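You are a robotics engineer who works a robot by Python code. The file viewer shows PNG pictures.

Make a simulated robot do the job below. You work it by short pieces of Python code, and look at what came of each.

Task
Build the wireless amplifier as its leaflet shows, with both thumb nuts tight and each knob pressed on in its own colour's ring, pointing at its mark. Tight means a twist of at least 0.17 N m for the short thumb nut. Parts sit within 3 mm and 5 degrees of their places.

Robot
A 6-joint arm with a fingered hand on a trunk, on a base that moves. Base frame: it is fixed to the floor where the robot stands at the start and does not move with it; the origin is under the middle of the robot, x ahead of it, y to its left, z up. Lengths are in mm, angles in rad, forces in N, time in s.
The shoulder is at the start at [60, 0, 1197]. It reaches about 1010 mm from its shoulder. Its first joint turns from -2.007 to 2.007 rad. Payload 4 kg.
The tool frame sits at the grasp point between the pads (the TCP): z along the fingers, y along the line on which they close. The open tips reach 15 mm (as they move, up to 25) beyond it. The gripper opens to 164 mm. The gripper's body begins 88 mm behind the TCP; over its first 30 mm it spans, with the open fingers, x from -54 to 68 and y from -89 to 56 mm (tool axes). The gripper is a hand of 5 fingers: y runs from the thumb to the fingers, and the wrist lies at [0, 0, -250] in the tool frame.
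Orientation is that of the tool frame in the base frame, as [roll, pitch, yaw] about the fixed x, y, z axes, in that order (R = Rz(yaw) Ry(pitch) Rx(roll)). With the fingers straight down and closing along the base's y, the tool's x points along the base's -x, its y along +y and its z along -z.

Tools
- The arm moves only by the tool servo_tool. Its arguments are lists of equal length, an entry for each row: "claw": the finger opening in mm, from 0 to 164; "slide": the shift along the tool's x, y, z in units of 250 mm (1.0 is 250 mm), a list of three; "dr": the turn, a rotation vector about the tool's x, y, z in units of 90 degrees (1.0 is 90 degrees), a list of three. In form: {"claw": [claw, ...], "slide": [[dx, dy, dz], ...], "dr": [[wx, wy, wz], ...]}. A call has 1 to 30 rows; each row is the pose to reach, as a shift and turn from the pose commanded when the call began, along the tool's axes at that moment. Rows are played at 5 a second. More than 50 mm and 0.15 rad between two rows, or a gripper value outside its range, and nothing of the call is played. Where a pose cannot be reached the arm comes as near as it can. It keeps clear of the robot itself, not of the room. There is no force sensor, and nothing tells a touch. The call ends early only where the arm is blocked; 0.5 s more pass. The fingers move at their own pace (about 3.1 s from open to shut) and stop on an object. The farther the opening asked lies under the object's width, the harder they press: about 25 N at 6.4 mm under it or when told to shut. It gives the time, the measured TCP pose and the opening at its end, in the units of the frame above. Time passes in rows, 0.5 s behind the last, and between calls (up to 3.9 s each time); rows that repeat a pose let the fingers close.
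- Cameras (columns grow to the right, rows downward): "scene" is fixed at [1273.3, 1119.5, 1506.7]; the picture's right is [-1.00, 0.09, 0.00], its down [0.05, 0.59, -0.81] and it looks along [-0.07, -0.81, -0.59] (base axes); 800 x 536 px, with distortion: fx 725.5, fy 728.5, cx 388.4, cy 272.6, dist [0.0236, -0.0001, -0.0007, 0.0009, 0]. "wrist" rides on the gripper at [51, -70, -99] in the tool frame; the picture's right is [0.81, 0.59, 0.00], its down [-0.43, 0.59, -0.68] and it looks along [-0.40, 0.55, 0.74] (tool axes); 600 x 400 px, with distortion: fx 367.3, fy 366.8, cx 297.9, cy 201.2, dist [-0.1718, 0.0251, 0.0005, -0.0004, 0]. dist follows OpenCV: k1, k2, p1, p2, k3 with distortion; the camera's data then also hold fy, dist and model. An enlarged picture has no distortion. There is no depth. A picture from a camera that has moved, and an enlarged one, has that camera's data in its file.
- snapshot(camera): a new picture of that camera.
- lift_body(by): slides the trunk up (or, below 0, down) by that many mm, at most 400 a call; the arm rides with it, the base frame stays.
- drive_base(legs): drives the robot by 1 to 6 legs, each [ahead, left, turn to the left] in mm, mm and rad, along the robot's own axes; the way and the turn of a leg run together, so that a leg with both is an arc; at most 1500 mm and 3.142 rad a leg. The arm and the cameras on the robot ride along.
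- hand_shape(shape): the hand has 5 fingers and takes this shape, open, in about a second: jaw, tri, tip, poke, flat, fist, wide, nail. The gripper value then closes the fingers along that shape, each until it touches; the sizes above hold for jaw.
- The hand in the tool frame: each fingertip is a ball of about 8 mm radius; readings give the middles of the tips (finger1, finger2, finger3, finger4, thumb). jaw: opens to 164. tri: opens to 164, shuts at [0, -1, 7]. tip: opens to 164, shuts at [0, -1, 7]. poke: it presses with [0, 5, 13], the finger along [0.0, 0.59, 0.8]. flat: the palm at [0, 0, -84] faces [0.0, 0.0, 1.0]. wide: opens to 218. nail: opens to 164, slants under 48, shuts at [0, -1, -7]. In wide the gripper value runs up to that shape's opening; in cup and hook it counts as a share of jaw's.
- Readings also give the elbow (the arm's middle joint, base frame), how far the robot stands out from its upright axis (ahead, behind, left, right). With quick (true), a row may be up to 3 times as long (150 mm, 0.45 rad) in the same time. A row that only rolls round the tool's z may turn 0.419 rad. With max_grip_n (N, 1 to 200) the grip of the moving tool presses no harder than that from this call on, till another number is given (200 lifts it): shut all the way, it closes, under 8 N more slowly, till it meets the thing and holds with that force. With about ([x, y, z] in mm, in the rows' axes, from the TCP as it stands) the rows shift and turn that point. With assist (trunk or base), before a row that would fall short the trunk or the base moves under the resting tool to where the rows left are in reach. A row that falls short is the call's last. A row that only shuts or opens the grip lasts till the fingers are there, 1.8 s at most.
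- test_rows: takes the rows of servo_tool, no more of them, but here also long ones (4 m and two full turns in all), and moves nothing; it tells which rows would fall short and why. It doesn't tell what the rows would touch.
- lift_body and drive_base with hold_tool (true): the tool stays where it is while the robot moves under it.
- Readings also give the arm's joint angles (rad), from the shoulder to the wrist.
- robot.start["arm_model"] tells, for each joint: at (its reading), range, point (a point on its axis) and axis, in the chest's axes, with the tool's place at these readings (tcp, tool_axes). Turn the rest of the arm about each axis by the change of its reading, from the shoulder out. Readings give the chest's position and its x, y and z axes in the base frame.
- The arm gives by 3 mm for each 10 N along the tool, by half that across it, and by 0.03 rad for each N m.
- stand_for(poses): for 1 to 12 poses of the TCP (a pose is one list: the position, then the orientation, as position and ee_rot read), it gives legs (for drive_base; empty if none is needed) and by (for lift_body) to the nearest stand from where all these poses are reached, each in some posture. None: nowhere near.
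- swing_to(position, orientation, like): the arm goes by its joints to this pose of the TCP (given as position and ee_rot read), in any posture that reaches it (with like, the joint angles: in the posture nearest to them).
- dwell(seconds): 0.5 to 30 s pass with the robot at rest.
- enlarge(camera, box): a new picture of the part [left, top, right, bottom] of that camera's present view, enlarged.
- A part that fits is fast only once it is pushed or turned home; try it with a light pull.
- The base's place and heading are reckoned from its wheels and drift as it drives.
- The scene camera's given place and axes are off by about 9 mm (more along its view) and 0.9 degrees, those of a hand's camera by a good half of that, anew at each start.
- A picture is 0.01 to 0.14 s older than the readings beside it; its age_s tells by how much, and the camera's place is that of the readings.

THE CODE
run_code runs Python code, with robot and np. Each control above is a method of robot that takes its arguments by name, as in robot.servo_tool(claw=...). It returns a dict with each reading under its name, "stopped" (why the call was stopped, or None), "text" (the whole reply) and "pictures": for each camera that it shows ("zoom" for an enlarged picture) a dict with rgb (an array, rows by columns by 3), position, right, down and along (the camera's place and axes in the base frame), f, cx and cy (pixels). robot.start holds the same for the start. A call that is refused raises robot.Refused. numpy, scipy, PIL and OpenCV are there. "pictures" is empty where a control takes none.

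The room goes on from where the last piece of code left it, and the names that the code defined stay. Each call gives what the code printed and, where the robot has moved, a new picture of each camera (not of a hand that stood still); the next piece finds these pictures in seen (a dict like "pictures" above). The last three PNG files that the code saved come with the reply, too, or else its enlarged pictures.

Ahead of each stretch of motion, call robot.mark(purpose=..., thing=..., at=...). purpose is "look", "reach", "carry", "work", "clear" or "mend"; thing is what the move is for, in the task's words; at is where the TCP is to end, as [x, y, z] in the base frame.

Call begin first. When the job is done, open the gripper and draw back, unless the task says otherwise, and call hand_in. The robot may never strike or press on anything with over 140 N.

Request:
begin()

```text
The code runs in /workdir/runs/start0.
t: 0.0
position: [515.9, 62.5, 1038.7]
ee_rot: [-3.14, -0.004, -3.141]
width: 164.1
shape: jaw
fingertips: [[85.4, -28.5, 6.5], [53.0, 72.6, 8.1], [-53.4, 72.8, 6.0], [-84.6, -28.2, 6.9], [0.9, -91.2, 6.6]]
joint angles: [-0.133, 0.264, 0.0, 2.03, 0.0, 0.848, -1.438]
elbow: [187.6, 18.3, 1526.9]
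trunk travel left (down, up): [-725.0, 265.0]
robot x, y, heading: [2.9, -0.6, -0.001]
stands out: [612.0, 308.0, 308.0, 308.0]
chest position: [1.0, 1.8, 1196.9]
chest axes: [[1.0, 0.0, -0.0012], [0.0, 1.0, -0.0011], [0.0012, 0.0011, 1.0]]
at 0 s; pictures: scene, wrist
```

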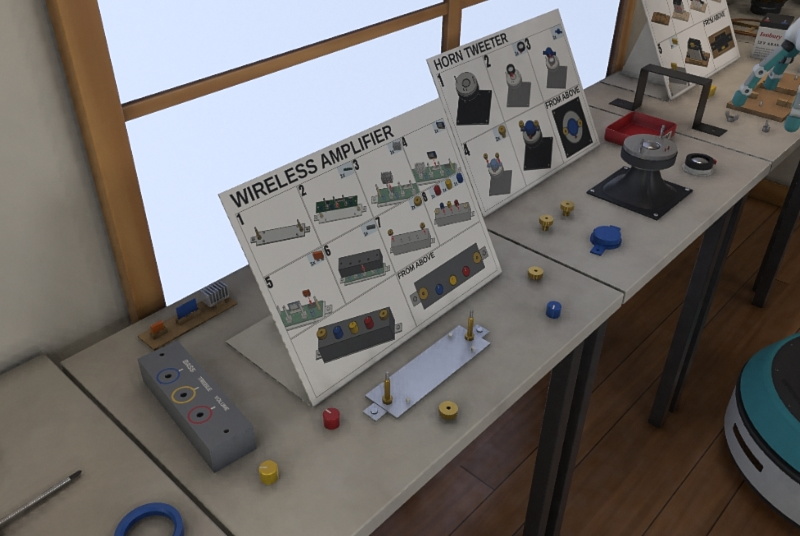

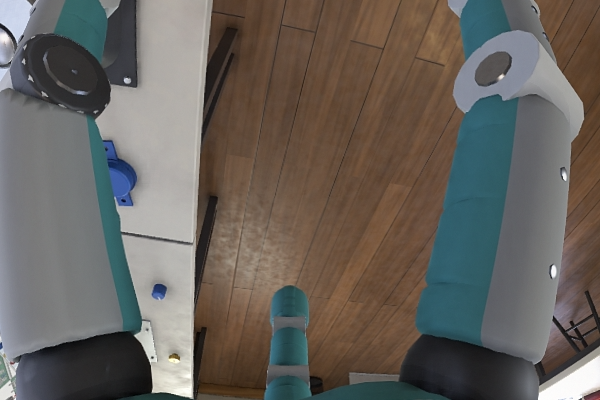

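```python
import json
from PIL import Image
def show(d):
    for k,v in d.items():
        if k in('pictures',): continue
        print(k, v)
show(robot.start)
for k,p in robot.start['pictures'].items():
    print(k,{a:(b if a!='rgb' else b.shape) for a,b in p.items()})
r=robot.enlarge(camera='scene',box=[210,110,510,410])
print({a:(b if a!='rgb' else b.shape) for a,b in r['pictures']['zoom'].items()})
```

```text
stopped None
text t: 0.0
position: [515.9, 62.5, 1038.7]
ee_rot: [-3.14, -0.004, -3.141]
width: 164.1
shape: jaw
fingertips: [[85.4, -28.5, 6.5], [53.0, 72.6, 8.1], [-53.4, 72.8, 6.0], [-84.6, -28.2, 6.9], [0.9, -91.2, 6.6]]
joint angles: [-0.133, 0.264, 0.0, 2.03, 0.0, 0.848, -1.438]
elbow: [187.6, 18.3, 1526.9]
trunk travel left (down, up): [-725.0, 265.0]
robot x, y, heading: [2.9, -0.6, -0.001]
stands out: [612.0, 308.0, 308.0, 308.0]
chest position: [1.0, 1.8, 1196.9]
chest axes: [[1.0, 0.0, -0.0012], [0.0, 1.0, -0.0011], [0.0012, 0.0011, 1.0]]
t 0.0
position [515.9, 62.5, 1038.7]
ee_rot [-3.14, -0.004, -3.141]
width 164.1
shape jaw
fingertips [[85.4, -28.5, 6.5], [53.0, 72.6, 8.1], [-53.4, 72.8, 6.0], [-84.6, -28.2, 6.9], [0.9, -91.2, 6.6]]
joint angles [-0.133, 0.264, 0.0, 2.03, 0.0, 0.848, -1.438]
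elbow [187.6, 18.3, 1526.9]
trunk travel left (down, up) [-725.0, 265.0]
robot x, y, heading [2.9, -0.6, -0.001]
stands out [612.0, 308.0, 308.0, 308.0]
chest position [1.0, 1.8, 1196.9]
chest axes [[1.0, 0.0, -0.0012], [0.0, 1.0, -0.0011], [0.0012, 0.0011, 1.0]]
arm_model {'at': [-0.13334, 0.26337, 0.0, 2.02999, 0.0, 0.84806, -1.43745], 'range': [[-1.95477, 1.95477], [-0.31416, 2.70526], [0.0, 0.0], [0.03491, 2.56563], [-2.86234, 2.86234], [-1.41372, 1.41372], [-3.00197, 3.00197]], 'point': [[58.7, -1.2, -99.6], [58.5, -1.3, 0.4], [85.7, 2.3, 102.6], [186.4, 15.6, 331.0], [308.2, 32.0, 274.9], [512.8, 59.6, 93.4], [512.9, 59.6, 23.4]], 'axis': [[0.0012, 0.0011, -1.0], [-0.1329, 0.9911, 0.0009], [0.0, 0.0, 0.0], [-0.1329, 0.9911, 0.0009], [0.7442, 0.1004, -0.6603], [-0.133, 0.9911, 0.0008], [0.0014, 0.001, -1.0]], 'slides': [False, False, False, False, False, False, False], 'tcp': [513.1, 59.8, -156.7], 'tool_axes': [[-1.0, 0.0, -0.0014], [0.0, 1.0, 0.001], [0.0014, 0.001, -1.0]]}
scene {'position': array([1273.3, 1119.5, 1506.7]), 'right': array([-0.9961,  0.0886,  0.    ]), 'down': array([ 0.0521,  0.5855, -0.809 ]), 'along': array([-0.0717, -0.8058, -0.5878]), 'f': 725.5, 'cx': 388.4, 'cy': 272.6, 'fy': 728.5, 'dist': array([ 0.0236, -0.0001, -0.0007,  0.0009,  0.    ]), 'model': 'radial', 'age_s': 0.112, 'rgb': (536, 800, 3)}
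wrist {'position': array([ 467. ,   -6.8, 1137.6]), 'right': array([-8.094e-01,  5.872e-01, -8.000e-04]), 'down': array([0.4326, 0.5973, 0.6753]), 'along': array([ 0.397 ,  0.5463, -0.7375]), 'f': 367.3, 'cx': 297.9, 'cy': 201.2, 'fy': 366.8, 'dist': array([-0.1718,  0.0251,  0.0005, -0.0004,  0.    ]), 'model': 'radial', 'age_s': 0.047, 'rgb': (400, 600, 3)}
{'position': array([1273.3, 1119.5, 1506.7]), 'right': array([-0.9961,  0.0886,  0.    ]), 'down': array([ 0.0521,  0.5855, -0.809 ]), 'along': array([-0.0717, -0.8058, -0.5878]), 'f': 1307.0, 'cx': 451.1, 'cy': 291.2, 'age_s': 0.112, 'rgb': (538, 800, 3)}
at 0 s; pictures: 002_zoom.png
```

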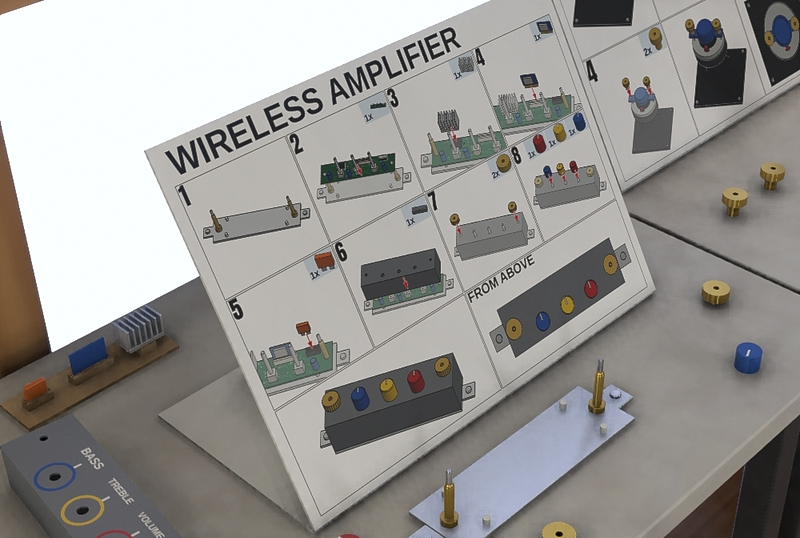

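```python
import os
print(os.getcwd(), os.listdir('.'))
def zoom(cam,box,name=None):
    r=robot.enlarge(camera=cam,box=[int(b) for b in box])
    p=r['pictures']['zoom']
    if name: Image.fromarray(p['rgb']).save(name+'.png')
    return p
z1=zoom('scene',[230,160,370,254],'z1')
z2=zoom('scene',[345,115,485,209],'z2')
z3=zoom('scene',[255,235,395,329],'z3')
```

```text
/workdir/runs/start0 ['now.json', '.link', '.new', '.mark', '.shown', 'printed.txt', 'pics']
at 0 s; pictures: z1.png, z2.png, z3.png
```

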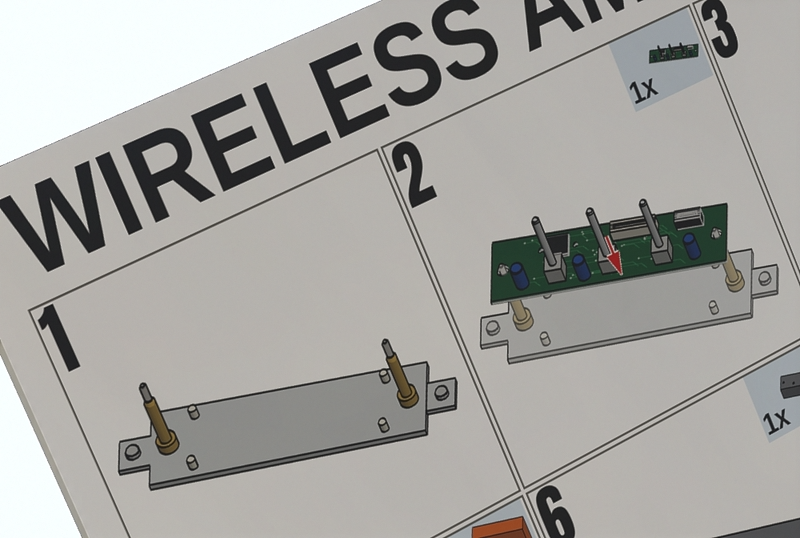

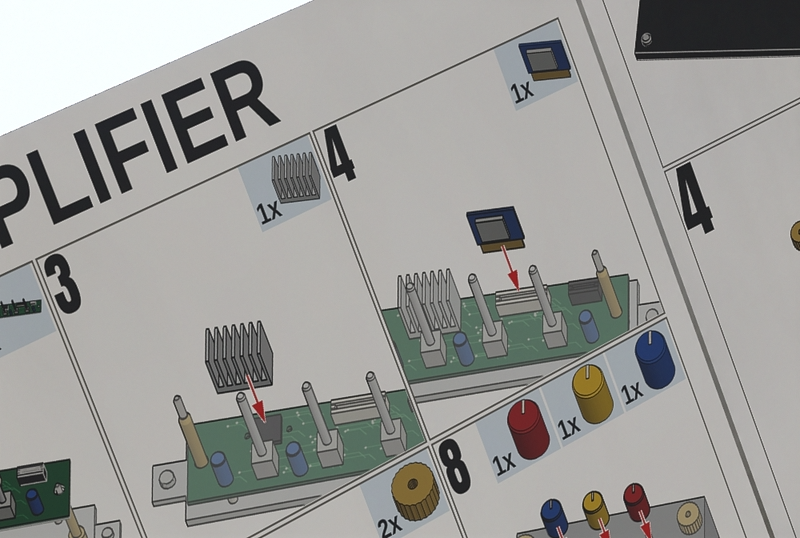

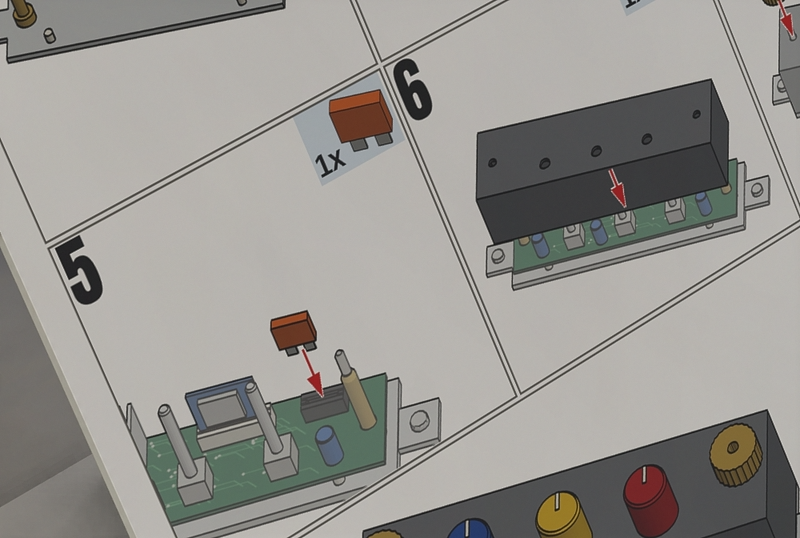

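```python
z4=zoom('scene',[360,170,500,264],'z4')
z5=zoom('scene',[375,230,515,324],'z5')
z6=zoom('scene',[290,290,430,384],'z6')
```

```text
at 0 s; pictures: z4.png, z5.png, z6.png
```

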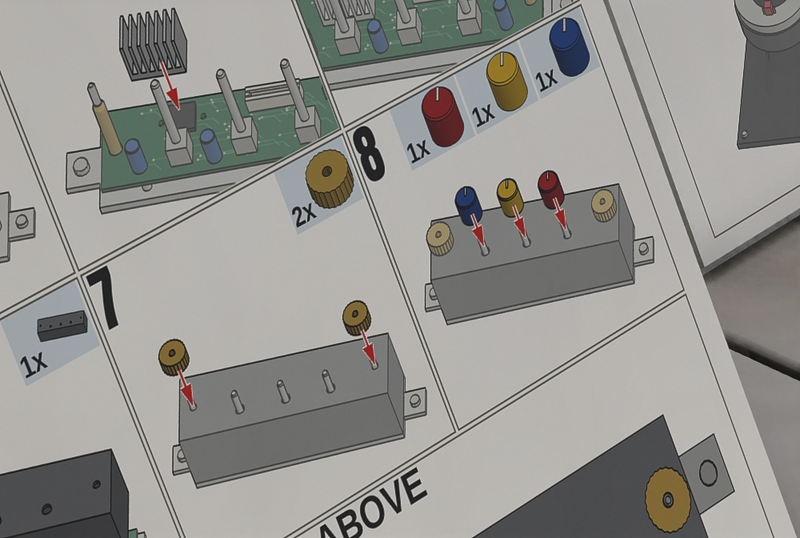

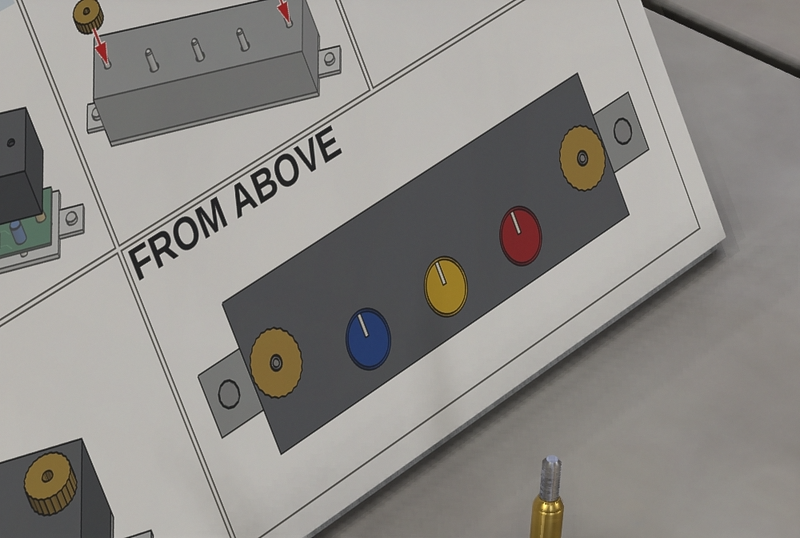

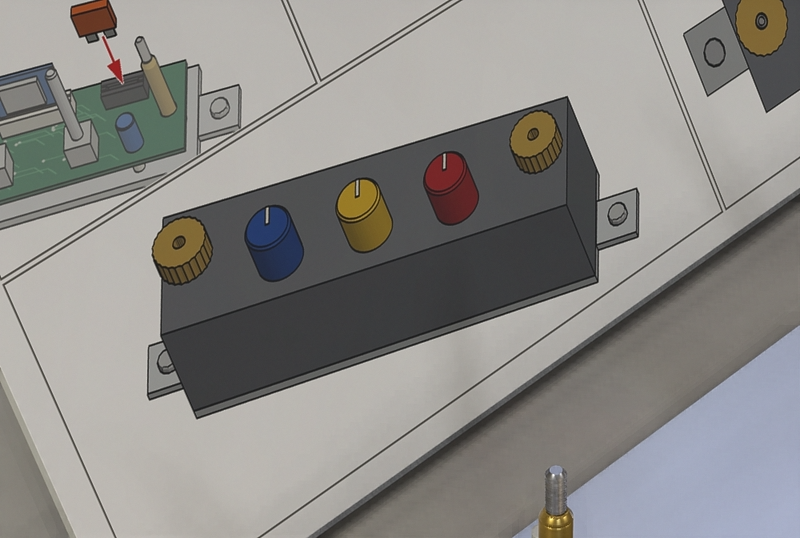

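```python
z7=zoom('scene',[120,265,255,355],'z7')
z8=zoom('scene',[110,335,320,485],'z8')
z9=zoom('scene',[335,300,515,430],'z9')
```

```text
at 0 s; pictures: z7.png, z8.png, z9.png
```

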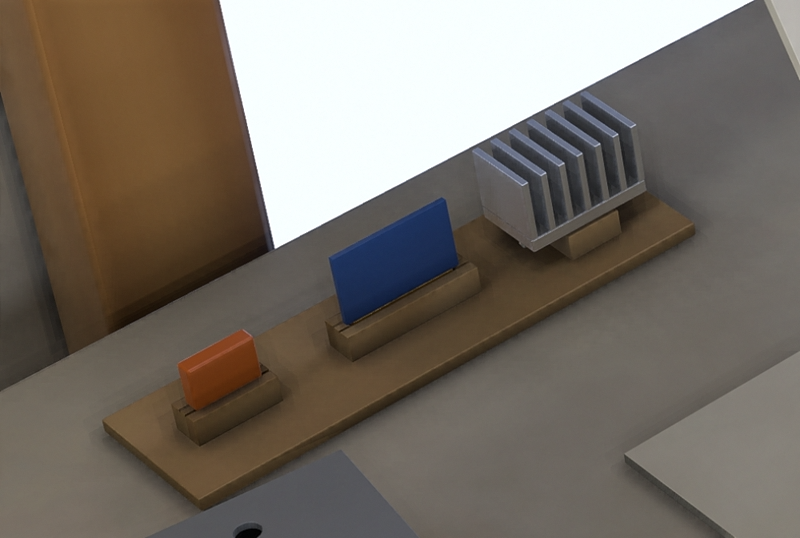

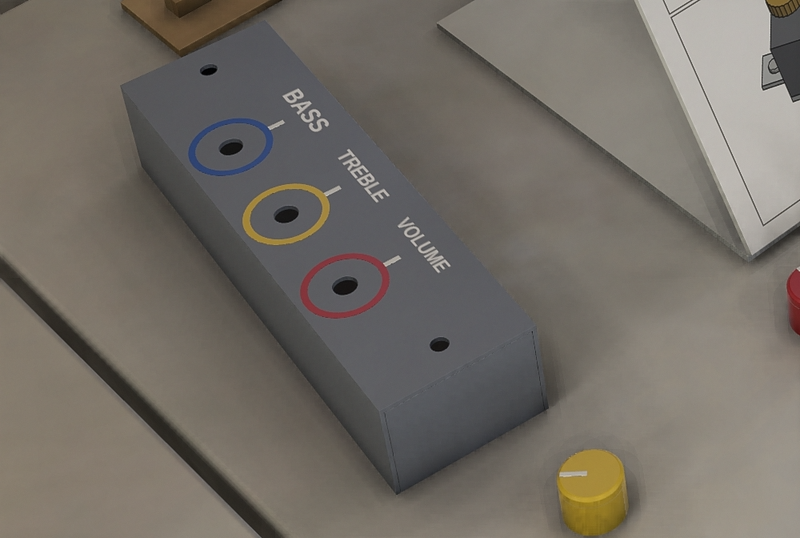

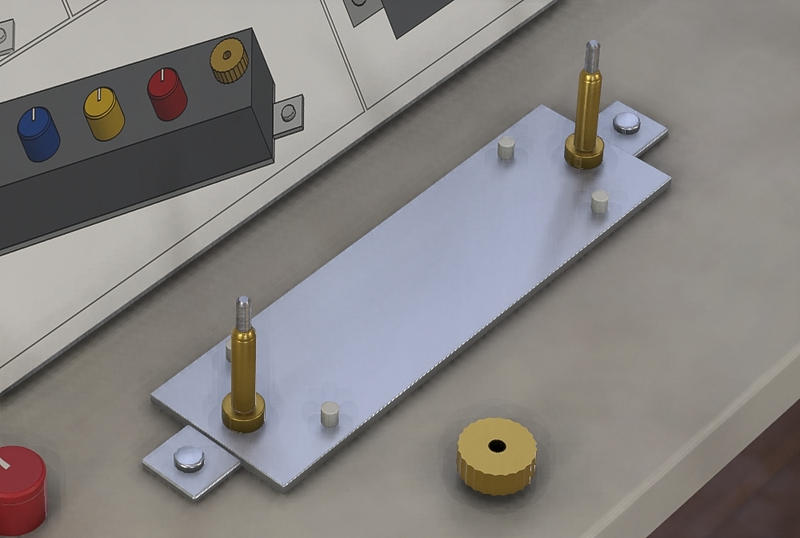

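```python
z10=zoom('scene',[480,170,680,330],'z10')
z11=zoom('scene',[560,0,800,190],'z11')
z12=zoom('scene',[0,330,310,536],'z12')
```

```text
at 0 s; pictures: z10.png, z11.png, z12.png
```

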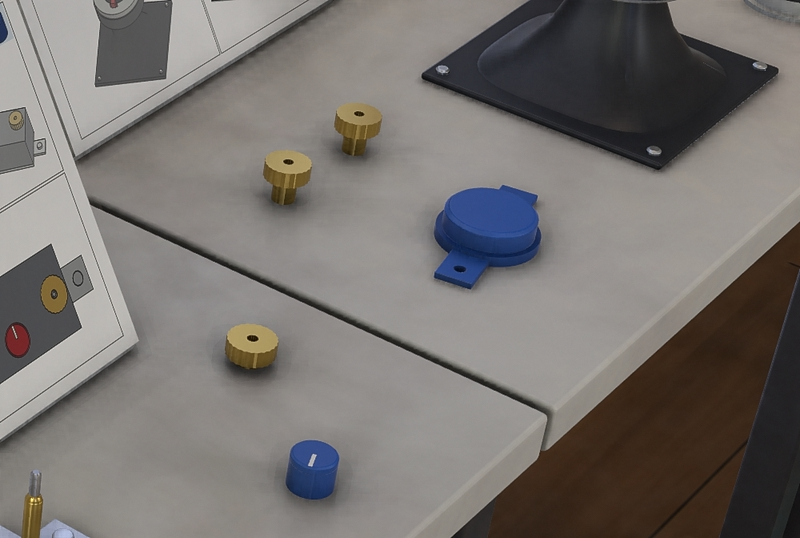

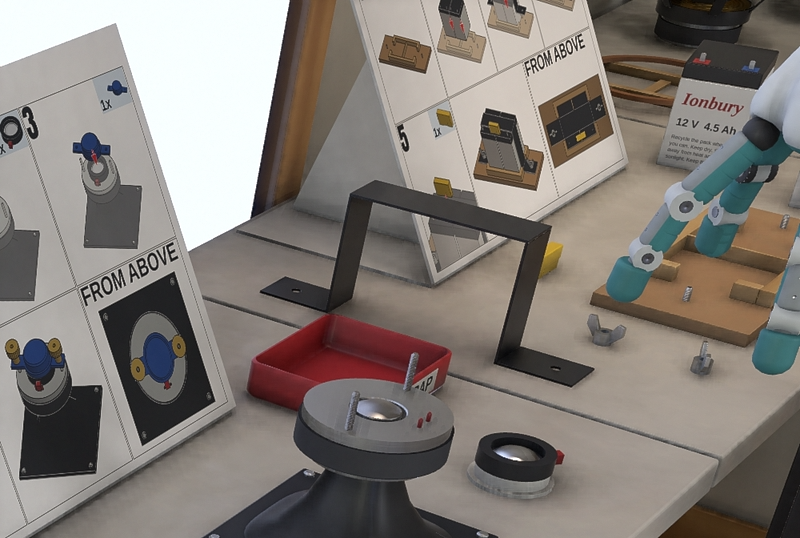

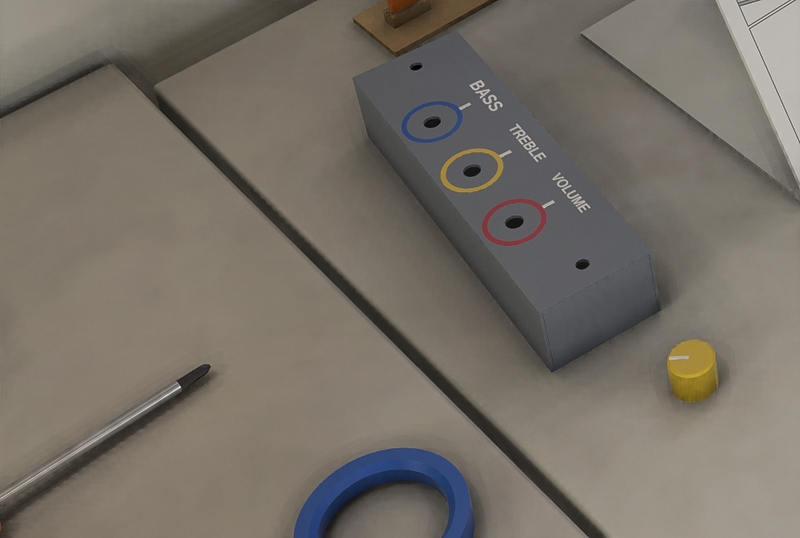

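```python
z13=zoom('wrist',[0,220,270,400],'z13')
z14=zoom('scene',[180,270,340,410],'z14')
print(os.listdir('pics'))
```

```text
['011_zoom.png', '001_scene.png', '007_zoom.json', '012_zoom.json', '004_zoom.png', '013_zoom.json', '008_zoom.png', '000_scene.png', '003_zoom.json', '005_zoom.png', '015_zoom.json', '002_zoom.json', '000_wrist.json', '000_scene.json', '001_wrist.json', '012_zoom.png', '011_zoom.json', '007_zoom.png', '010_zoom.json', '001_wrist.png', '014_zoom.json', '008_zoom.json', '009_zoom.png', '014_zoom.png', '000_wrist.png', '016_zoom.json', '016_zoom.png', '006_zoom.json', '006_zoom.png', '004_zoom.json', '010_zoom.png', '013_zoom.png', '003_zoom.png', '009_zoom.json', '002_zoom.png', '005_zoom.json', '015_zoom.png', '001_scene.json']
at 0 s; pictures: z13.png, z14.png
```

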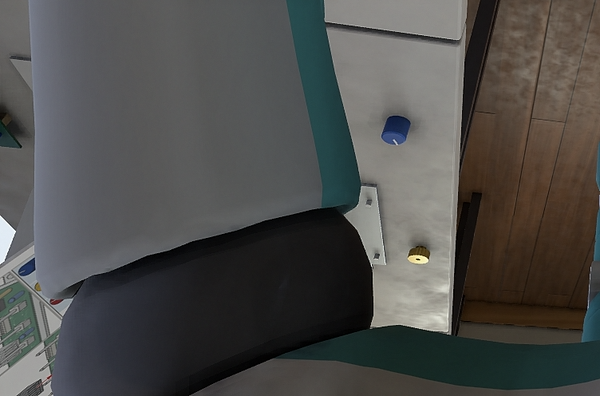

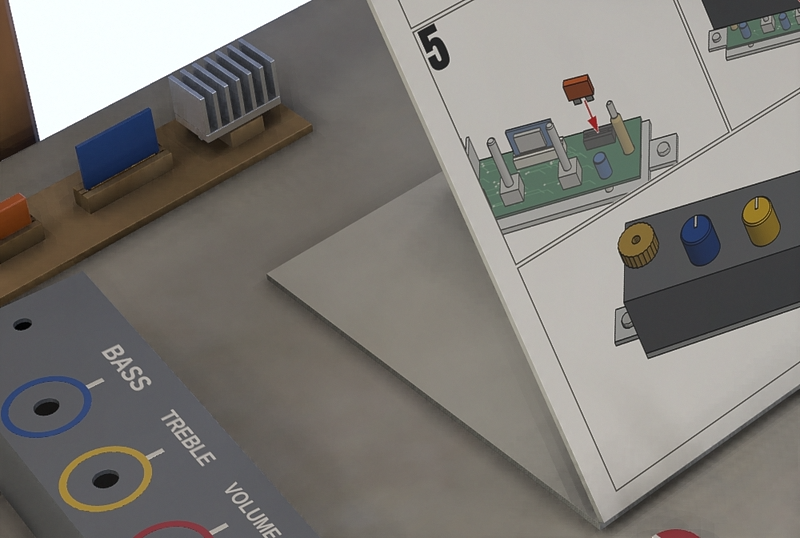

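```python
import cv2
from scipy.spatial.transform import Rotation as Rot
np.set_printoptions(precision=3,suppress=True,linewidth=160)
def camR(p):
    R=np.array([p['right'],p['down'],p['along']],float).T
    U,S,Vt=np.linalg.svd(R); return U@Vt
def Kof(p):
    return np.array([[p['f'],0,p['cx']],[0,p.get('fy',p['f']),p['cy']],[0,0,1.]])
def ray(p,u,v):
    d=np.array(p.get('dist',np.zeros(5)),float)
    x=cv2.undistortPointsIter(np.array([[[u,v]]],float),Kof(p),d,None,None,(3,100,1e-9))[0,0]
    r=camR(p)@np.array([x[0],x[1],1]); return np.array(p['position'],float), r/np.linalg.norm(r)
def onz(p,u,v,z):
    o,d=ray(p,u,v); return o+d*(z-o[2])/d[2]
def proj(p,X):
    X=np.atleast_2d(np.array(X,float)); Xc=(X-p['position'])@camR(p)
    uv,_=cv2.projectPoints(Xc,np.zeros(3),np.zeros(3),Kof(p),np.array(p.get('dist',np.zeros(5)),float)); return uv[:,0]
def tri(rays):
    A=np.zeros((3,3));b=np.zeros(3)
    for o,d in rays:
        M=np.eye(3)-np.outer(d,d);A+=M;b+=M@o
    X=np.linalg.solve(A,b)
    return X,[round(float(np.linalg.norm((np.eye(3)-np.outer(d,d))@(X-o))),2) for o,d in rays]
S0=robot.start['pictures']['scene'];W0=robot.start['pictures']['wrist']
print(tri([ray(z10,313,455),ray(z13,397,136)]))
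print(tri([ray(z9,497,446),ray(z13,419,258)]))
print(tri([ray(z10,546,415),ray(z13,461,42)]))
print(tri([ray(z9,672,178),ray(z13,377,185)]))
print(tri([ray(z9,284,487),ray(z13,385,265)]))
```

```text
(array([945.451, 271.45 , 812.328]), [3.08, 3.08])
(array([1139.029,  462.686,  808.485]), [3.98, 3.98])
(array([818.801, 228.285, 793.947]), [4.24, 4.24])
(array([1055.405,  331.4  ,  798.44 ]), [4.05, 4.05])
(array([1206.961,  464.181,  799.22 ]), [4.94, 4.94])
at 0 s; pictures: none, as the robot has not moved
```

```python
T=795
for n,p,u,v,h in [('edge1',S0,622,292,0),('edge2',S0,357,533,0),('edge far',S0,742,190,0),('back left',S0,62,363,0),('left gap',S0,232,534,0),('back',S0,245,266,0),
 ('plate c1',z9,672,178,3),('plate c2',z9,284,487,3),('plate c3',z9,151,397,3),('plate c4',z9,542,105,3),
 ('post1',z9,243,420,3),('post2',z9,584,158,3),('nut1',z9,497,446,15),('nut2',z10,252,338,15),('blue',z10,313,455,18),('red',S0,331,414,18),('yellow',z8,592,472,18),
 ('cover',z8,398,493,0),('cover',z8,549,409,0),('cover',z8,142,170,0),
 ('rack',z7,203,507,0),('rack',z7,695,233,0),('rack',z7,104,428,0),
 ('leaf L',S0,313,405,0),('leaf R',S0,501,272,0),('leaf back',S0,226,342,0),('leaf2 L',S0,484,217,0),('leaf2 R',S0,599,143,0),
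 ('green',z13,20,148,15),('green',z13,0,118,15),('green',z13,0,147,15),('leafback',z13,12,57,0)]:
    print(n,onz(p,u,v,T+h))
```

```text
edge1 [817.826 229.756 795.   ]
edge2 [1265.186  631.553  795.   ]
edge far [471.861 -67.662 795.   ]
back left [1667.723  319.673  795.   ]
left gap [1404.031  620.253  795.   ]
back [1426.11  103.63  795.  ]
plate c1 [1053.346  335.57   798.   ]
plate c2 [1204.06   468.361  798.   ]
plate c3 [1243.2    425.749  798.   ]
plate c4 [1092.387  292.081  798.   ]
post1 [1214.368  438.56   798.   ]
post2 [1082.378  322.26   798.   ]
nut1 [1137.105  468.236  810.   ]
nut2 [947.733 180.428 810.   ]
blue [944.404 275.82  813.   ]
red [1289.334  468.207  813.   ]
yellow [1365.335  545.35   813.   ]
cover [1432.302  533.533  795.   ]
cover [1383.81   501.662  795.   ]
cover [1546.046  369.774  795.   ]
rack [1542.145  304.419  795.   ]
rack [1430.783  206.272  795.   ]
rack [1571.815  272.352  795.   ]
leaf L [1313.276  433.101  795.   ]
leaf R [999.157 158.847 795.   ]
leaf back [1440.399  295.359  795.   ]
leaf2 L [993.597 -15.122 795.   ]
leaf2 R [ 682.501 -295.945  795.   ]
green [1258.57   76.68  810.  ]
green [1217.689   45.534  810.   ]
green [1271.953   64.86   810.   ]
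leafback [1142.317   17.686  795.   ]
at 0 s; pictures: none, as the robot has not moved
```

```python
z15=zoom('scene',[190,170,280,230],'z15')
z16=zoom('scene',[400,40,500,140],'z16')
z17=zoom('scene',[0,230,260,400],'z17')
O=np.array([817.8,229.8]); a=np.arctan2(631.55-229.76,1265.19-817.83); print(np.degrees(a))
U=np.array([np.cos(a),np.sin(a)]); Wd=np.array([np.sin(a),-np.cos(a)])
def toT(X): X=np.array(X,float); return np.array([(X[:2]-O)@U,(X[:2]-O)@Wd,X[2]-T])
def frT(u,w,h): return np.array([*(O+u*U+w*Wd),T+h])
def onu(p,x,y,u):
    o,d=ray(p,x,y); t=(u-(o[:2]-O)@U)/(d[:2]@U); return toT(o+t*d)
def onw(p,x,y,w):
    o,d=ray(p,x,y); t=(w-(o[:2]-O)@Wd)/(d[:2]@Wd); return toT(o+t*d)
print('leaf top L',onu(S0,220,194,504),'top R',onu(S0,440,98,87))
print('leaf2',toT(onz(S0,484,217,T)),onu(S0,428,59,toT(onz(S0,484,217,T))[0]))
print('leg',toT(onz(S0,660,427,0)), onw(S0,570,350,30), onw(S0,545,500,30))
print('post tips',onw(z9,243,297,109),onw(z9,592,42,108))
print('cover top',onu(z8,385,408,660))
print(toT(S0['position']),toT([0,0,0]))
```

```text
41.92814404566847
leaf top L [504.    326.248 263.814] top R [ 87.    320.912 262.494]
leaf2 [-32.866 299.686   0.   ] [-32.866 447.938 261.884]
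leg [-566.162   28.897 -795.   ] [ 82.73   30.    -88.114] [  64.306   30.    -495.217]
post tips [435.172 109.     58.152] [259.858 108.     56.74 ]
cover top [660.    181.207  45.478]
[ 933.38  -357.558  711.7  ] [-761.982 -375.485 -795.   ]
at 0 s; pictures: z15.png, z16.png, z17.png
```

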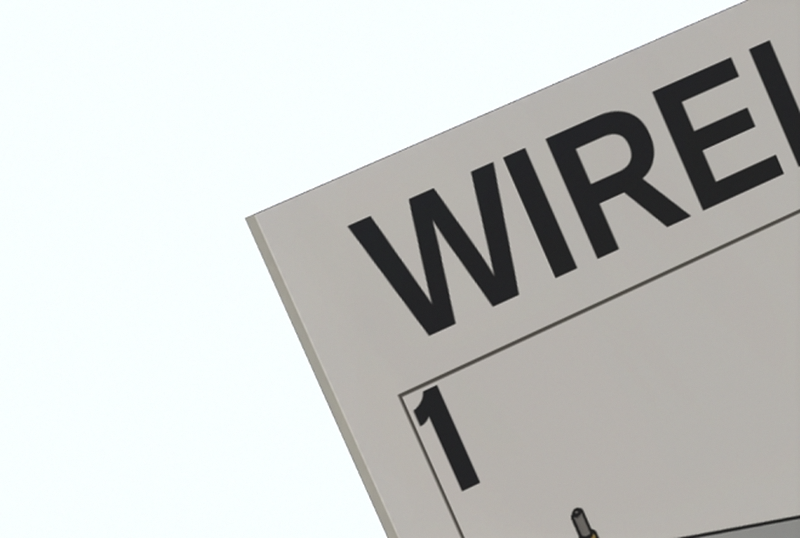

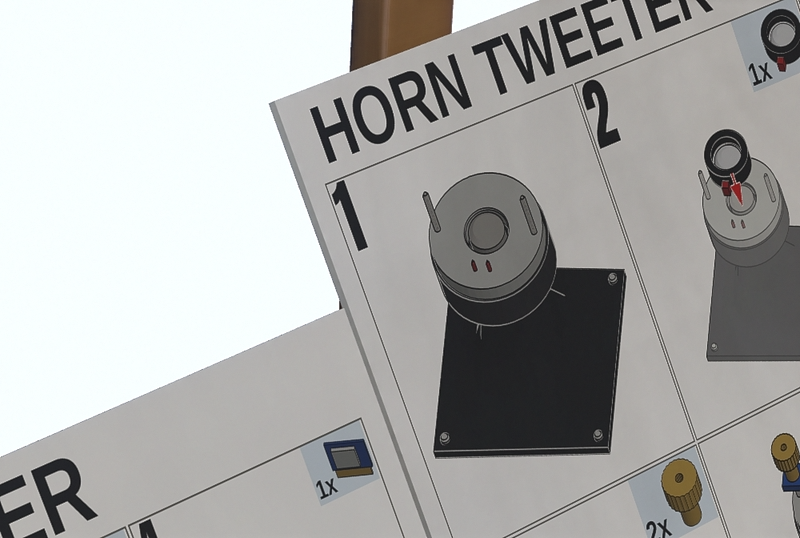

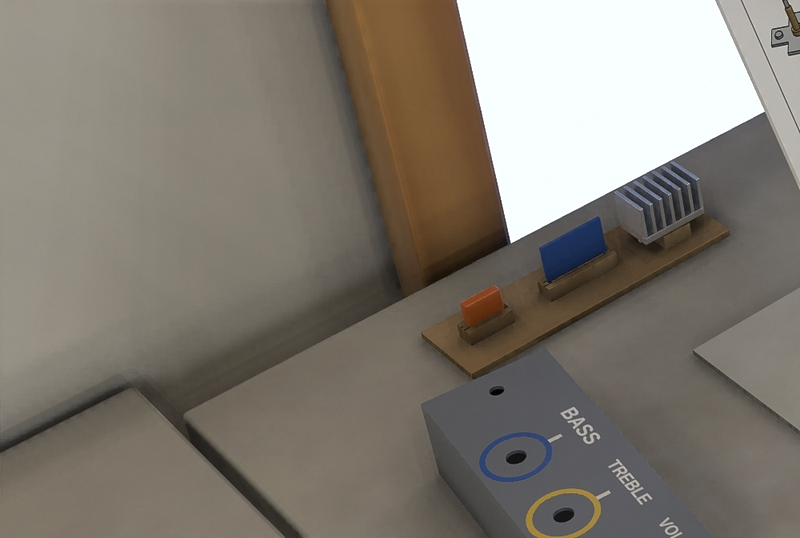

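```python
for n,u,v in [('chair',545,345),('chair',585,290),('chair',545,375),('wall',300,392),('wall',230,385),('thing',315,385),('thing',380,375),('leg',200,335),('leg',201,135),('leg',197,290)]:
    print(n,toT(onz(W0,u,v,0)))
print('left table back corner',toT(onz(z17,135,389,T)), toT(onz(z17,187,415,T)), toT(onz(z17,0,453,T)))
print(onw(z17,402,290,520),onw(z17,510,243,520),onw(z17,402,290,545))
def Rtool(psi):
    # psi: turn of the tool about the vertical, counter-clockwise seen from above; 0 = tool y along w (inward), tool x along u
    c,s=np.cos(psi),np.sin(psi)
    x=np.array([*U,0]);y=np.array([*Wd,0]);z=np.array([0,0,-1.])
    return Rot.from_rotvec([0,0,psi]).as_matrix()@np.array([x,y,z]).T
print(np.linalg.det(Rtool(0)))
print(frT(400,-280,0), a-np.pi/2)
z18=zoom('wrist',[180,280,600,400],'z18')
```

```text
chair [ 1712.842 -2545.202  -795.   ]
chair [  971.463 -2266.417  -795.   ]
chair [ 2333.106 -3104.687  -795.   ]
wall [2832.914 -774.807 -795.   ]
wall [2812.914 -156.259 -795.   ]
thing [2634.068 -861.169 -795.   ]
thing [ 2332.73  -1330.577  -795.   ]
leg [1920.786  107.669 -795.   ]
leg [ 352.45   139.711 -795.   ]
leg [1373.305  131.793 -795.   ]
left table back corner [700.72 537.18   0.  ] [692.712 502.706   0.   ] [762.318 540.794   0.   ]
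[573.155 520.     -8.102] [512.024 520.    -13.942] [562.893 545.    -28.608]
1.0
[928.298 705.395 795.   ] -0.8390121639475261
at 0 s; pictures: z18.png
```

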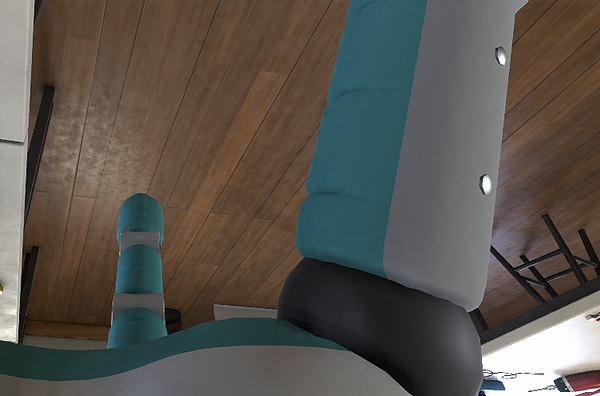

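```python
goal=frT(400,-280,0)[:2]; th=a-np.pi/2
M=np.array([[np.sin(th),-(1-np.cos(th))],[1-np.cos(th),np.sin(th)]])/th
leg=np.linalg.solve(M,goal); print(leg)
tcp_end=np.array([*(goal+Rot.from_rotvec([0,0,th]).apply([515,62,0])[:2]),1110])
robot.mark(purpose='reach',thing='circuit board of the wireless amplifier',at=[float(x) for x in tcp_end])
LOG=[]
r=robot.lift_body(by=70); LOG.append(r)
r=robot.drive_base(legs=[[float(leg[0]),float(leg[1]),float(th)]]); LOG.append(r)
print(r['text'])
```

```text
[ 577.275 1052.948]
t: 7.8
position: [1330.2, 366.9, 1107.5]
ee_rot: [-3.138, -0.002, 2.354]
width: 164.1
shape: jaw
fingertips: [[85.4, -28.5, 6.5], [53.0, 72.6, 8.1], [-53.4, 72.8, 6.0], [-84.6, -28.2, 6.9], [0.9, -91.2, 6.6]]
joint angles: [-0.134, 0.265, 0.0, 2.028, -0.002, 0.85, -1.436]
elbow: [1067.0, 569.1, 1597.1]
trunk travel left (down, up): [-795.0, 195.0]
robot x, y, heading: [922.1, 689.8, -0.79]
stands out: [613.0, 346.0, 308.0, 315.0]
chest position: [923.7, 689.1, 1266.1]
chest axes: [[0.7046, -0.7096, -0.0013], [0.7096, 0.7046, -0.0011], [0.0017, -0.0001, 1.0]]
cut short: leg 1
at 8 s; pictures: scene, wrist
```

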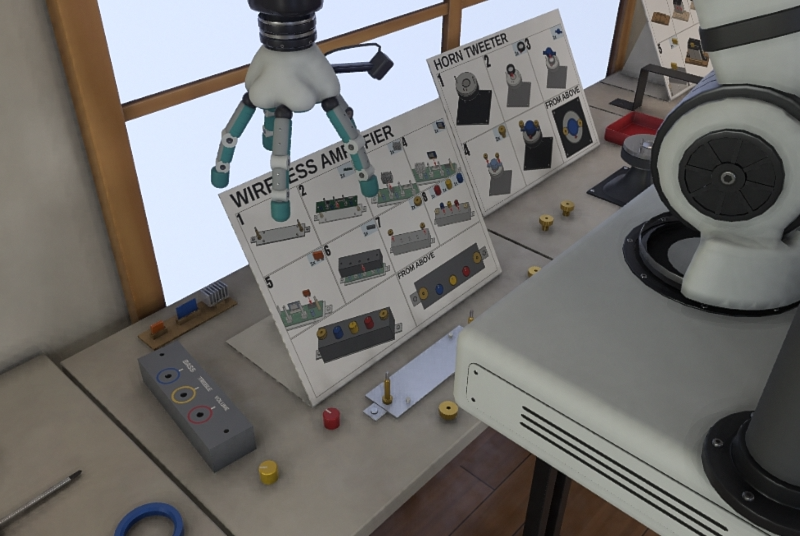

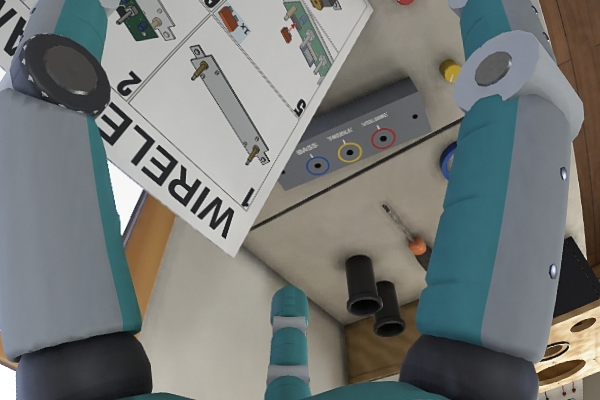

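```python
print({k:v for k,v in r.items() if k not in('text','pictures')})
print(LOG[0]['text'])
S1=seen['scene'];W1=seen['wrist']
d=np.abs(S1['rgb'].astype(int)-S0['rgb'].astype(int)).sum(2)
Image.fromarray(np.clip(d*3,0,255).astype(np.uint8)).save('diff.png')
print(toT([922.1,689.8,0]))
for z in (1080,1100,1120,1140,1166):
    print(z,toT(onz(S1,462,335,z)),toT(onz(S1,715,268,z)),toT(onz(S1,655,188,z)))
h1=zoom('scene',[170,0,440,230],'h1')
h2=zoom('wrist',[100,0,400,200],'h2')
```

```text
{'stopped': None, 't': 7.8, 'position': [1330.2, 366.9, 1107.5], 'ee_rot': [-3.138, -0.002, 2.354], 'width': 164.1, 'shape': 'jaw', 'fingertips': [[85.4, -28.5, 6.5], [53.0, 72.6, 8.1], [-53.4, 72.8, 6.0], [-84.6, -28.2, 6.9], [0.9, -91.2, 6.6]], 'joint angles': [-0.134, 0.265, 0.0, 2.028, -0.002, 0.85, -1.436], 'elbow': [1067.0, 569.1, 1597.1], 'trunk travel left (down, up)': [-795.0, 195.0], 'robot x, y, heading': [922.1, 689.8, -0.79], 'stands out': [613.0, 346.0, 308.0, 315.0], 'chest position': [923.7, 689.1, 1266.1], 'chest axes': [[0.7046, -0.7096, -0.0013], [0.7096, 0.7046, -0.0011], [0.0017, -0.0001, 1.0]], 'cut short': 'leg 1'}
t: 1.4
position: [515.4, 62.7, 1107.3]
ee_rot: [-3.14, -0.004, -3.141]
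width: 164.1
shape: jaw
fingertips: [[85.4, -28.5, 6.5], [53.0, 72.6, 8.1], [-53.4, 72.8, 6.0], [-84.6, -28.2, 6.9], [0.9, -91.2, 6.6]]
joint angles: [-0.134, 0.264, 0.0, 2.028, -0.002, 0.85, -1.436]
elbow: [190.3, 16.5, 1595.5]
trunk travel left (down, up): [-795.0, 195.0]
robot x, y, heading: [2.9, -0.6, -0.001]
stands out: [613.0, 308.0, 308.0, 308.0]
chest position: [1.9, 1.8, 1266.6]
chest axes: [[1.0, 0.0, -0.0013], [0.0, 1.0, -0.0011], [0.0013, 0.0011, 1.0]]
[ 384.969 -272.539 -795.   ]
1080 [528.248 -69.803 285.   ] [ 274.958 -191.586  285.   ] [164.575 -72.415 285.   ]
1100 [547.244 -83.29  305.   ] [ 305.826 -199.365  305.   ] [200.617 -85.781 305.   ]
1120 [566.239 -96.778 325.   ] [ 336.694 -207.145  325.   ] [236.658 -99.146 325.   ]
1140 [ 585.235 -110.266  345.   ] [ 367.561 -214.925  345.   ] [ 272.7   -112.512  345.   ]
1166 [ 609.929 -127.8    371.   ] [ 407.69  -225.038  371.   ] [ 319.554 -129.887  371.   ]
at 8 s; pictures: diff.png, h1.png, h2.png
```

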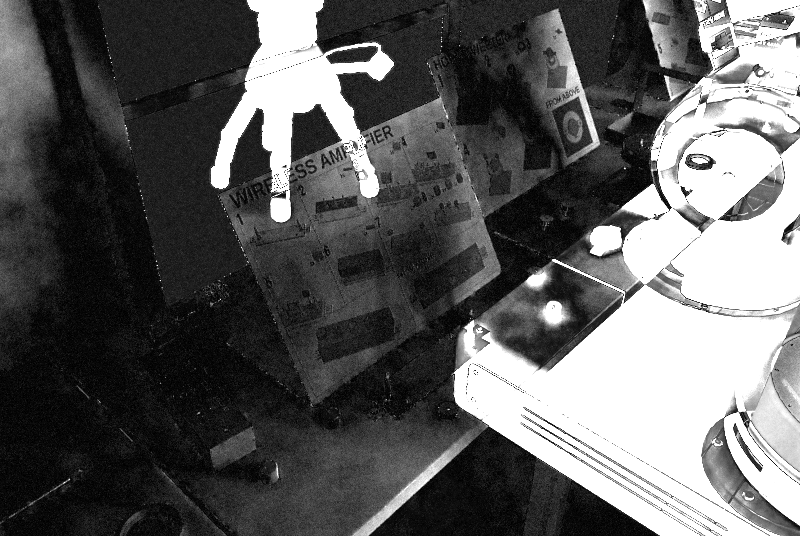

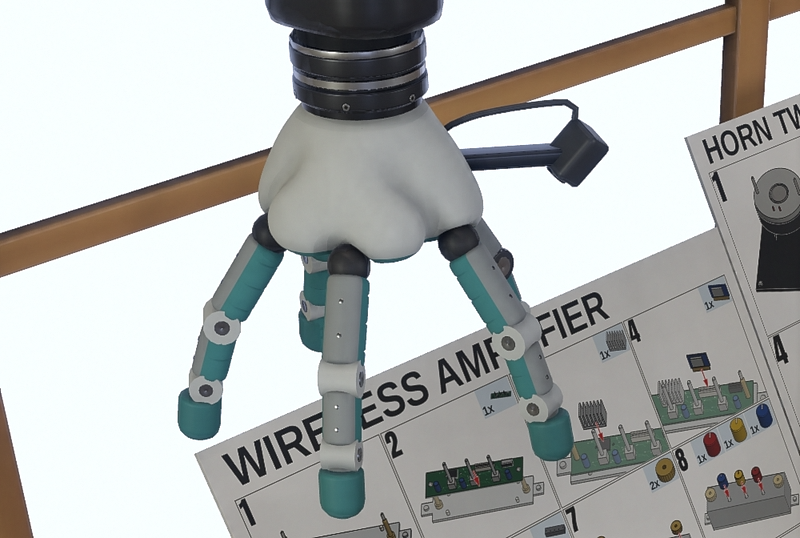

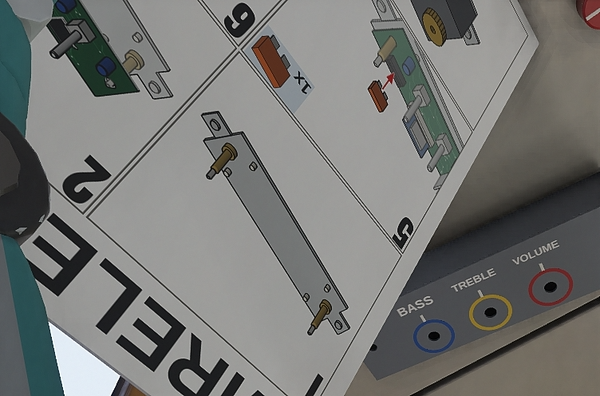

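```python
from scipy.spatial.transform import Slerp
from scipy.optimize import least_squares
AM=robot.start['arm_model']
def fk_chest(q):
    R=np.eye(3);t=np.zeros(3);pts=[]
    for i in range(7):
        p=np.array(AM['point'][i]);ax=np.array(AM['axis'][i],float)
        pts.append(R@p+t)
        if np.linalg.norm(ax)<.5: continue
        Ri=Rot.from_rotvec(ax/np.linalg.norm(ax)*(q[i]-AM['at'][i])).as_matrix()
        t=t+R@(p-Ri@p);R=R@Ri
    return R@np.array(AM['tcp'])+t,R@np.array(AM['tool_axes']).T,np.array(pts)
def fk(q,r,dz=0):
    C=np.array(r['chest axes']).T;c=np.array(r['chest position'])+[0,0,dz]
    p,R,pts=fk_chest(q);return C@p+c,C@R,pts@C.T+c
def ik(P,R,r,dz=0,q0=None):
    q0=np.array(r['joint angles'] if q0 is None else q0);idx=[0,1,3,4,5,6]
    def f(x):
        q=q0.copy();q[idx]=x;p,Rr,_=fk(q,r,dz)
        return np.r_[p-P,300*Rot.from_matrix(Rr@R.T).as_rotvec()]
    s=least_squares(f,q0[idx]);q=q0.copy();q[idx]=s.x;return q,np.linalg.norm(s.fun)
def Rof(r): return Rot.from_euler('xyz',r['ee_rot']).as_matrix()
print(fk(r['joint angles'],r)[0],r['position'])
for dz in (0,-70):
  for tgt in [(400,390,320),(230,430,300),(230,430,20),(570,450,20),(460,450,30),(346,109,20),(397,36,10),(63,124,10)]:
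    q,e=ik(frT(*tgt),Rtool(0),r,dz); pts=fk(q,r,dz)[2]
    print(dz,tgt,q,round(e,1),'elbow',toT(pts[3]),'wrist',toT(pts[5]))
CMD={'P':np.array(r['position'],float),'R':Rot.from_euler('xyz',[-np.pi,0,r['ee_rot'][2]]).as_matrix(),'claw':164.}
print(Rot.from_matrix(Rof(r)@CMD['R'].T).as_rotvec(), Rot.from_matrix(CMD['R']@Rtool(0).T).as_rotvec())
def mkrows(poses):
    P0,R0=CMD['P'],CMD['R']
    return dict(claw=[float(np.clip(c,0,164)) for _,_,c in poses],
        slide=[[float(x) for x in R0.T@(P-P0)/250] for P,_,_ in poses],
        dr=[[float(x) for x in Rot.from_matrix(R0.T@R).as_rotvec()/(np.pi/2)] for _,R,_ in poses])
def path(wps,v=40.,w=0.13,ease=True,n=None,smooth=0.):
    # wps: list of (P,R,claw); None keeps the one before. Returns rows along the line through them
    Ps=[CMD['P']];Rs=[CMD['R']];Cs=[CMD['claw']]
    for P,R,c in wps:
        Ps.append(Ps[-1] if P is None else np.array(P,float));Rs.append(Rs[-1] if R is None else R);Cs.append(Cs[-1] if c is None else c)
    L=[max(np.linalg.norm(Ps[i+1]-Ps[i])/v,Rot.from_matrix(Rs[i].T@Rs[i+1]).magnitude()/w,1e-3) for i in range(len(wps))]
    s=np.r_[0,np.cumsum(L)];tot=s[-1]
    if n is None: n=int(np.ceil(tot+(2 if ease and tot>1.5 else 0)))
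    n=max(n,1)
    wt=np.ones(n)
    if ease and n>=4: wt[0]=wt[-1]=.35;wt[1]=wt[-2]=.75
    ss=np.cumsum(wt)/wt.sum()*tot;ss[-1]=tot
    Pa=np.array(Ps);sl=Slerp(s,Rot.from_matrix(np.array(Rs)))
    def Pat(x): return np.array([np.interp(x,s,Pa[:,k]) for k in range(3)])
    out=[]
    for x in ss:
        h=min(smooth,x,tot-x)
        P=np.mean([Pat(x+d) for d in np.linspace(-h,h,9)],0)
        out.append((P,sl(min(x,tot)).as_matrix(),float(np.interp(x,s,Cs))))
    return out
def play(poses,**kw):
    global last
    for i in range(0,len(poses),30):
        ch=poses[i:i+30]
        last=robot.servo_tool(**mkrows(ch),**kw);LOG.append(last)
        CMD['P'],CMD['R'],CMD['claw']=ch[-1][0].copy(),ch[-1][1].copy(),ch[-1][2]
        last['cmdP']=CMD['P'].copy();last['cmdR']=CMD['R'].copy()
        extra={k:v for k,v in last.items() if k not in('text','pictures','t','position','ee_rot','width','shape','fingertips','joint angles','elbow','trunk travel left (down, up)','robot x, y, heading','stands out','chest position','chest axes','cmdP','cmdR') and v is not None}
        print('t',last['t'],'cmd',toT(CMD['P']),'meas-cmd',toT(last['position'])-toT(CMD['P']),'drot',Rot.from_matrix(CMD['R'].T@Rof(last)).as_rotvec(),'width',last['width'],'chest z',last['chest position'][2],extra)
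        if extra: print(last['text']);break
    return last
last=r
def mark(purpose,thing,P): robot.mark(purpose=purpose,thing=thing,at=[float(x) for x in P])
pp=path([(frT(400,390,325),Rtool(0),None)])
print(len(pp)); print(robot.test_rows(**mkrows(pp))['text'])
```

```text
[1327.535  366.957 1108.575] [1330.2, 366.9, 1107.5]
0 (400, 390, 320) [0.029 0.607 0.    1.489 0.    1.046 0.021] 0.0 elbow [392.285  20.697 738.917] wrist [400.022 389.982 570.101]
0 (230, 430, 300) [ 0.29   0.799  0.     1.218  0.     1.124 -0.24 ] 0.0 elbow [320.791  59.506 689.475] wrist [230.018 430.    550.101]
0 (230, 430, 20) [ 0.29   1.293  0.     1.07   0.     0.778 -0.24 ] 0.0 elbow [304.15  127.418 530.641] wrist [230.018 430.    270.101]
0 (570, 450, 20) [-0.219  1.375  0.     0.899  0.     0.868  0.269] 0.0 elbow [481.349 128.391 501.742] wrist [570.021 449.965 270.101]
0 (460, 450, 30) [-0.059  1.284  0.     1.058  0.     0.8    0.109] 0.0 elbow [425.46  134.797 533.87 ] wrist [460.022 449.976 280.101]
0 (346, 109, 20) [ 0.178  0.85   0.     2.305 -0.003 -0.014 -0.125] 0.0 elbow [350.288  75.962 674.846] wrist [346.02  108.992 270.101]
0 (397, 36, 10) [ 0.011  0.89   0.     2.471 -0.    -0.22   0.039] 0.0 elbow [398.972  85.964 663.119] wrist [397.022  35.981 260.101]
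0 (63, 124, 10) [ 0.817  0.978  0.     1.874  0.     0.29  -0.768] 0.0 elbow [169.283  13.847 636.26 ] wrist [ 62.997 124.03  260.101]
-70 (400, 390, 320) [0.029 0.534 0.    1.42  0.    1.187 0.021] 0.0 elbow [391.863   0.602 685.19 ] wrist [400.022 389.982 570.101]
-70 (230, 430, 300) [ 0.29   0.732  0.     1.152  0.     1.257 -0.24 ] 0.0 elbow [324.389  44.819 637.613] wrist [230.018 430.    550.101]
-70 (230, 430, 20) [ 0.29   1.138  0.     1.172  0.     0.831 -0.24 ] 0.0 elbow [307.318 114.495 513.851] wrist [230.018 430.    270.101]
-70 (570, 450, 20) [-0.219  1.215  0.     1.017  0.     0.909  0.269] 0.0 elbow [478.867 119.383 487.671] wrist [570.021 449.965 270.101]
-70 (460, 450, 30) [-0.059  1.132  0.     1.155  0.     0.855  0.109] 0.0 elbow [423.992 121.395 516.04 ] wrist [460.022 449.976 280.101]
-70 (346, 109, 20) [ 0.178  0.617  0.     2.402  0.001  0.123 -0.128] 0.0 elbow [357.293  21.542 666.528] wrist [346.02  108.992 270.101]
-70 (397, 36, 10) [ 0.011  0.619  0.     2.589 -0.    -0.066  0.039] 0.0 elbow [396.563  23.838 666.031] wrist [397.022  35.981 260.101]
-70 (63, 124, 10) [ 0.817  0.797  0.     1.96   0.     0.385 -0.768] 0.0 elbow [193.445 -11.208 620.139] wrist [ 62.997 124.03  260.101]
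[-0.001  0.004  0.   ] [0.    0.    1.622]
15
every row is in reach
fingertips at the last pose, as now bent (base frame): [[1417.0, 285.0, 1114.0], [1461.0, 189.0, 1114.0], [1382.0, 118.0, 1114.0], [1291.0, 172.0, 1115.0], [1313.0, 275.0, 1115.0]]
at 8 s; pictures: scene, wrist
```

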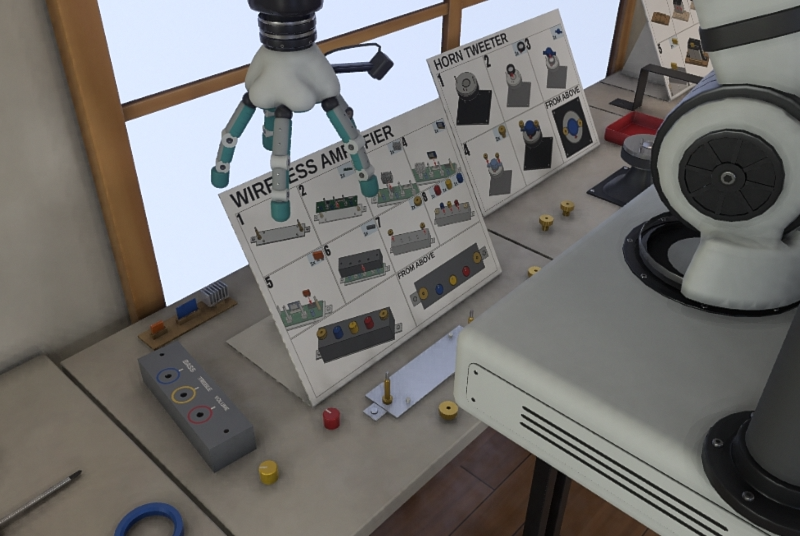

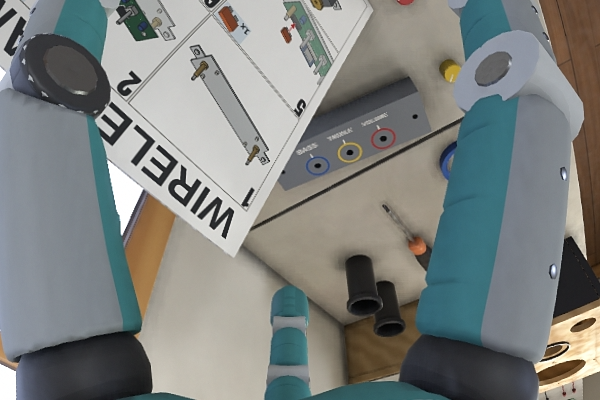

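```python
from PIL import ImageDraw
def tips_world(r): return np.array(r['position'])+np.array(r['fingertips'])@Rof(r).T
print(proj(h1,tips_world(r)))
print(proj(h1,[np.array(r['position'])+Rof(r)@np.array([51,-70,-99])]))
# leaflet top-left corner from both cameras
hz=zoom('wrist',[185,220,285,287],'hz')
print(proj(W1,[frT(504,326,264)]))
```

```text
[[513.096 447.506]
 [308.505 514.085]
 [157.905 435.612]
 [274.222 345.702]
 [474.31  350.309]]
[[511.063 191.381]]
[[204.751 230.612]]
at 8 s; pictures: hz.png
```

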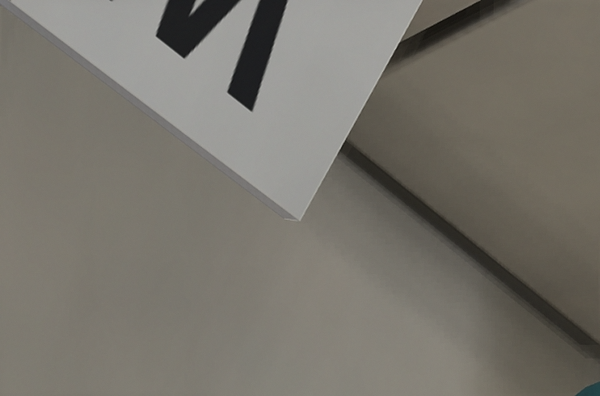

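```python
c1=zoom('wrist',[285,110,435,210],'c1')
c2=zoom('scene',[195,150,405,240],'c2')
c3=zoom('wrist',[370,0,500,100],'c3')
for p in (c1,c2,c3): print(p['f'],p['cx'],p['cy'],p['rgb'].shape)
```

```text
1400.3 53.5 361.3 (396, 600, 3)
2766.3 736.6 562.9 (538, 800, 3)
1157.0 -178.0 721.7 (396, 600, 3)
at 8 s; pictures: c1.png, c2.png, c3.png
```

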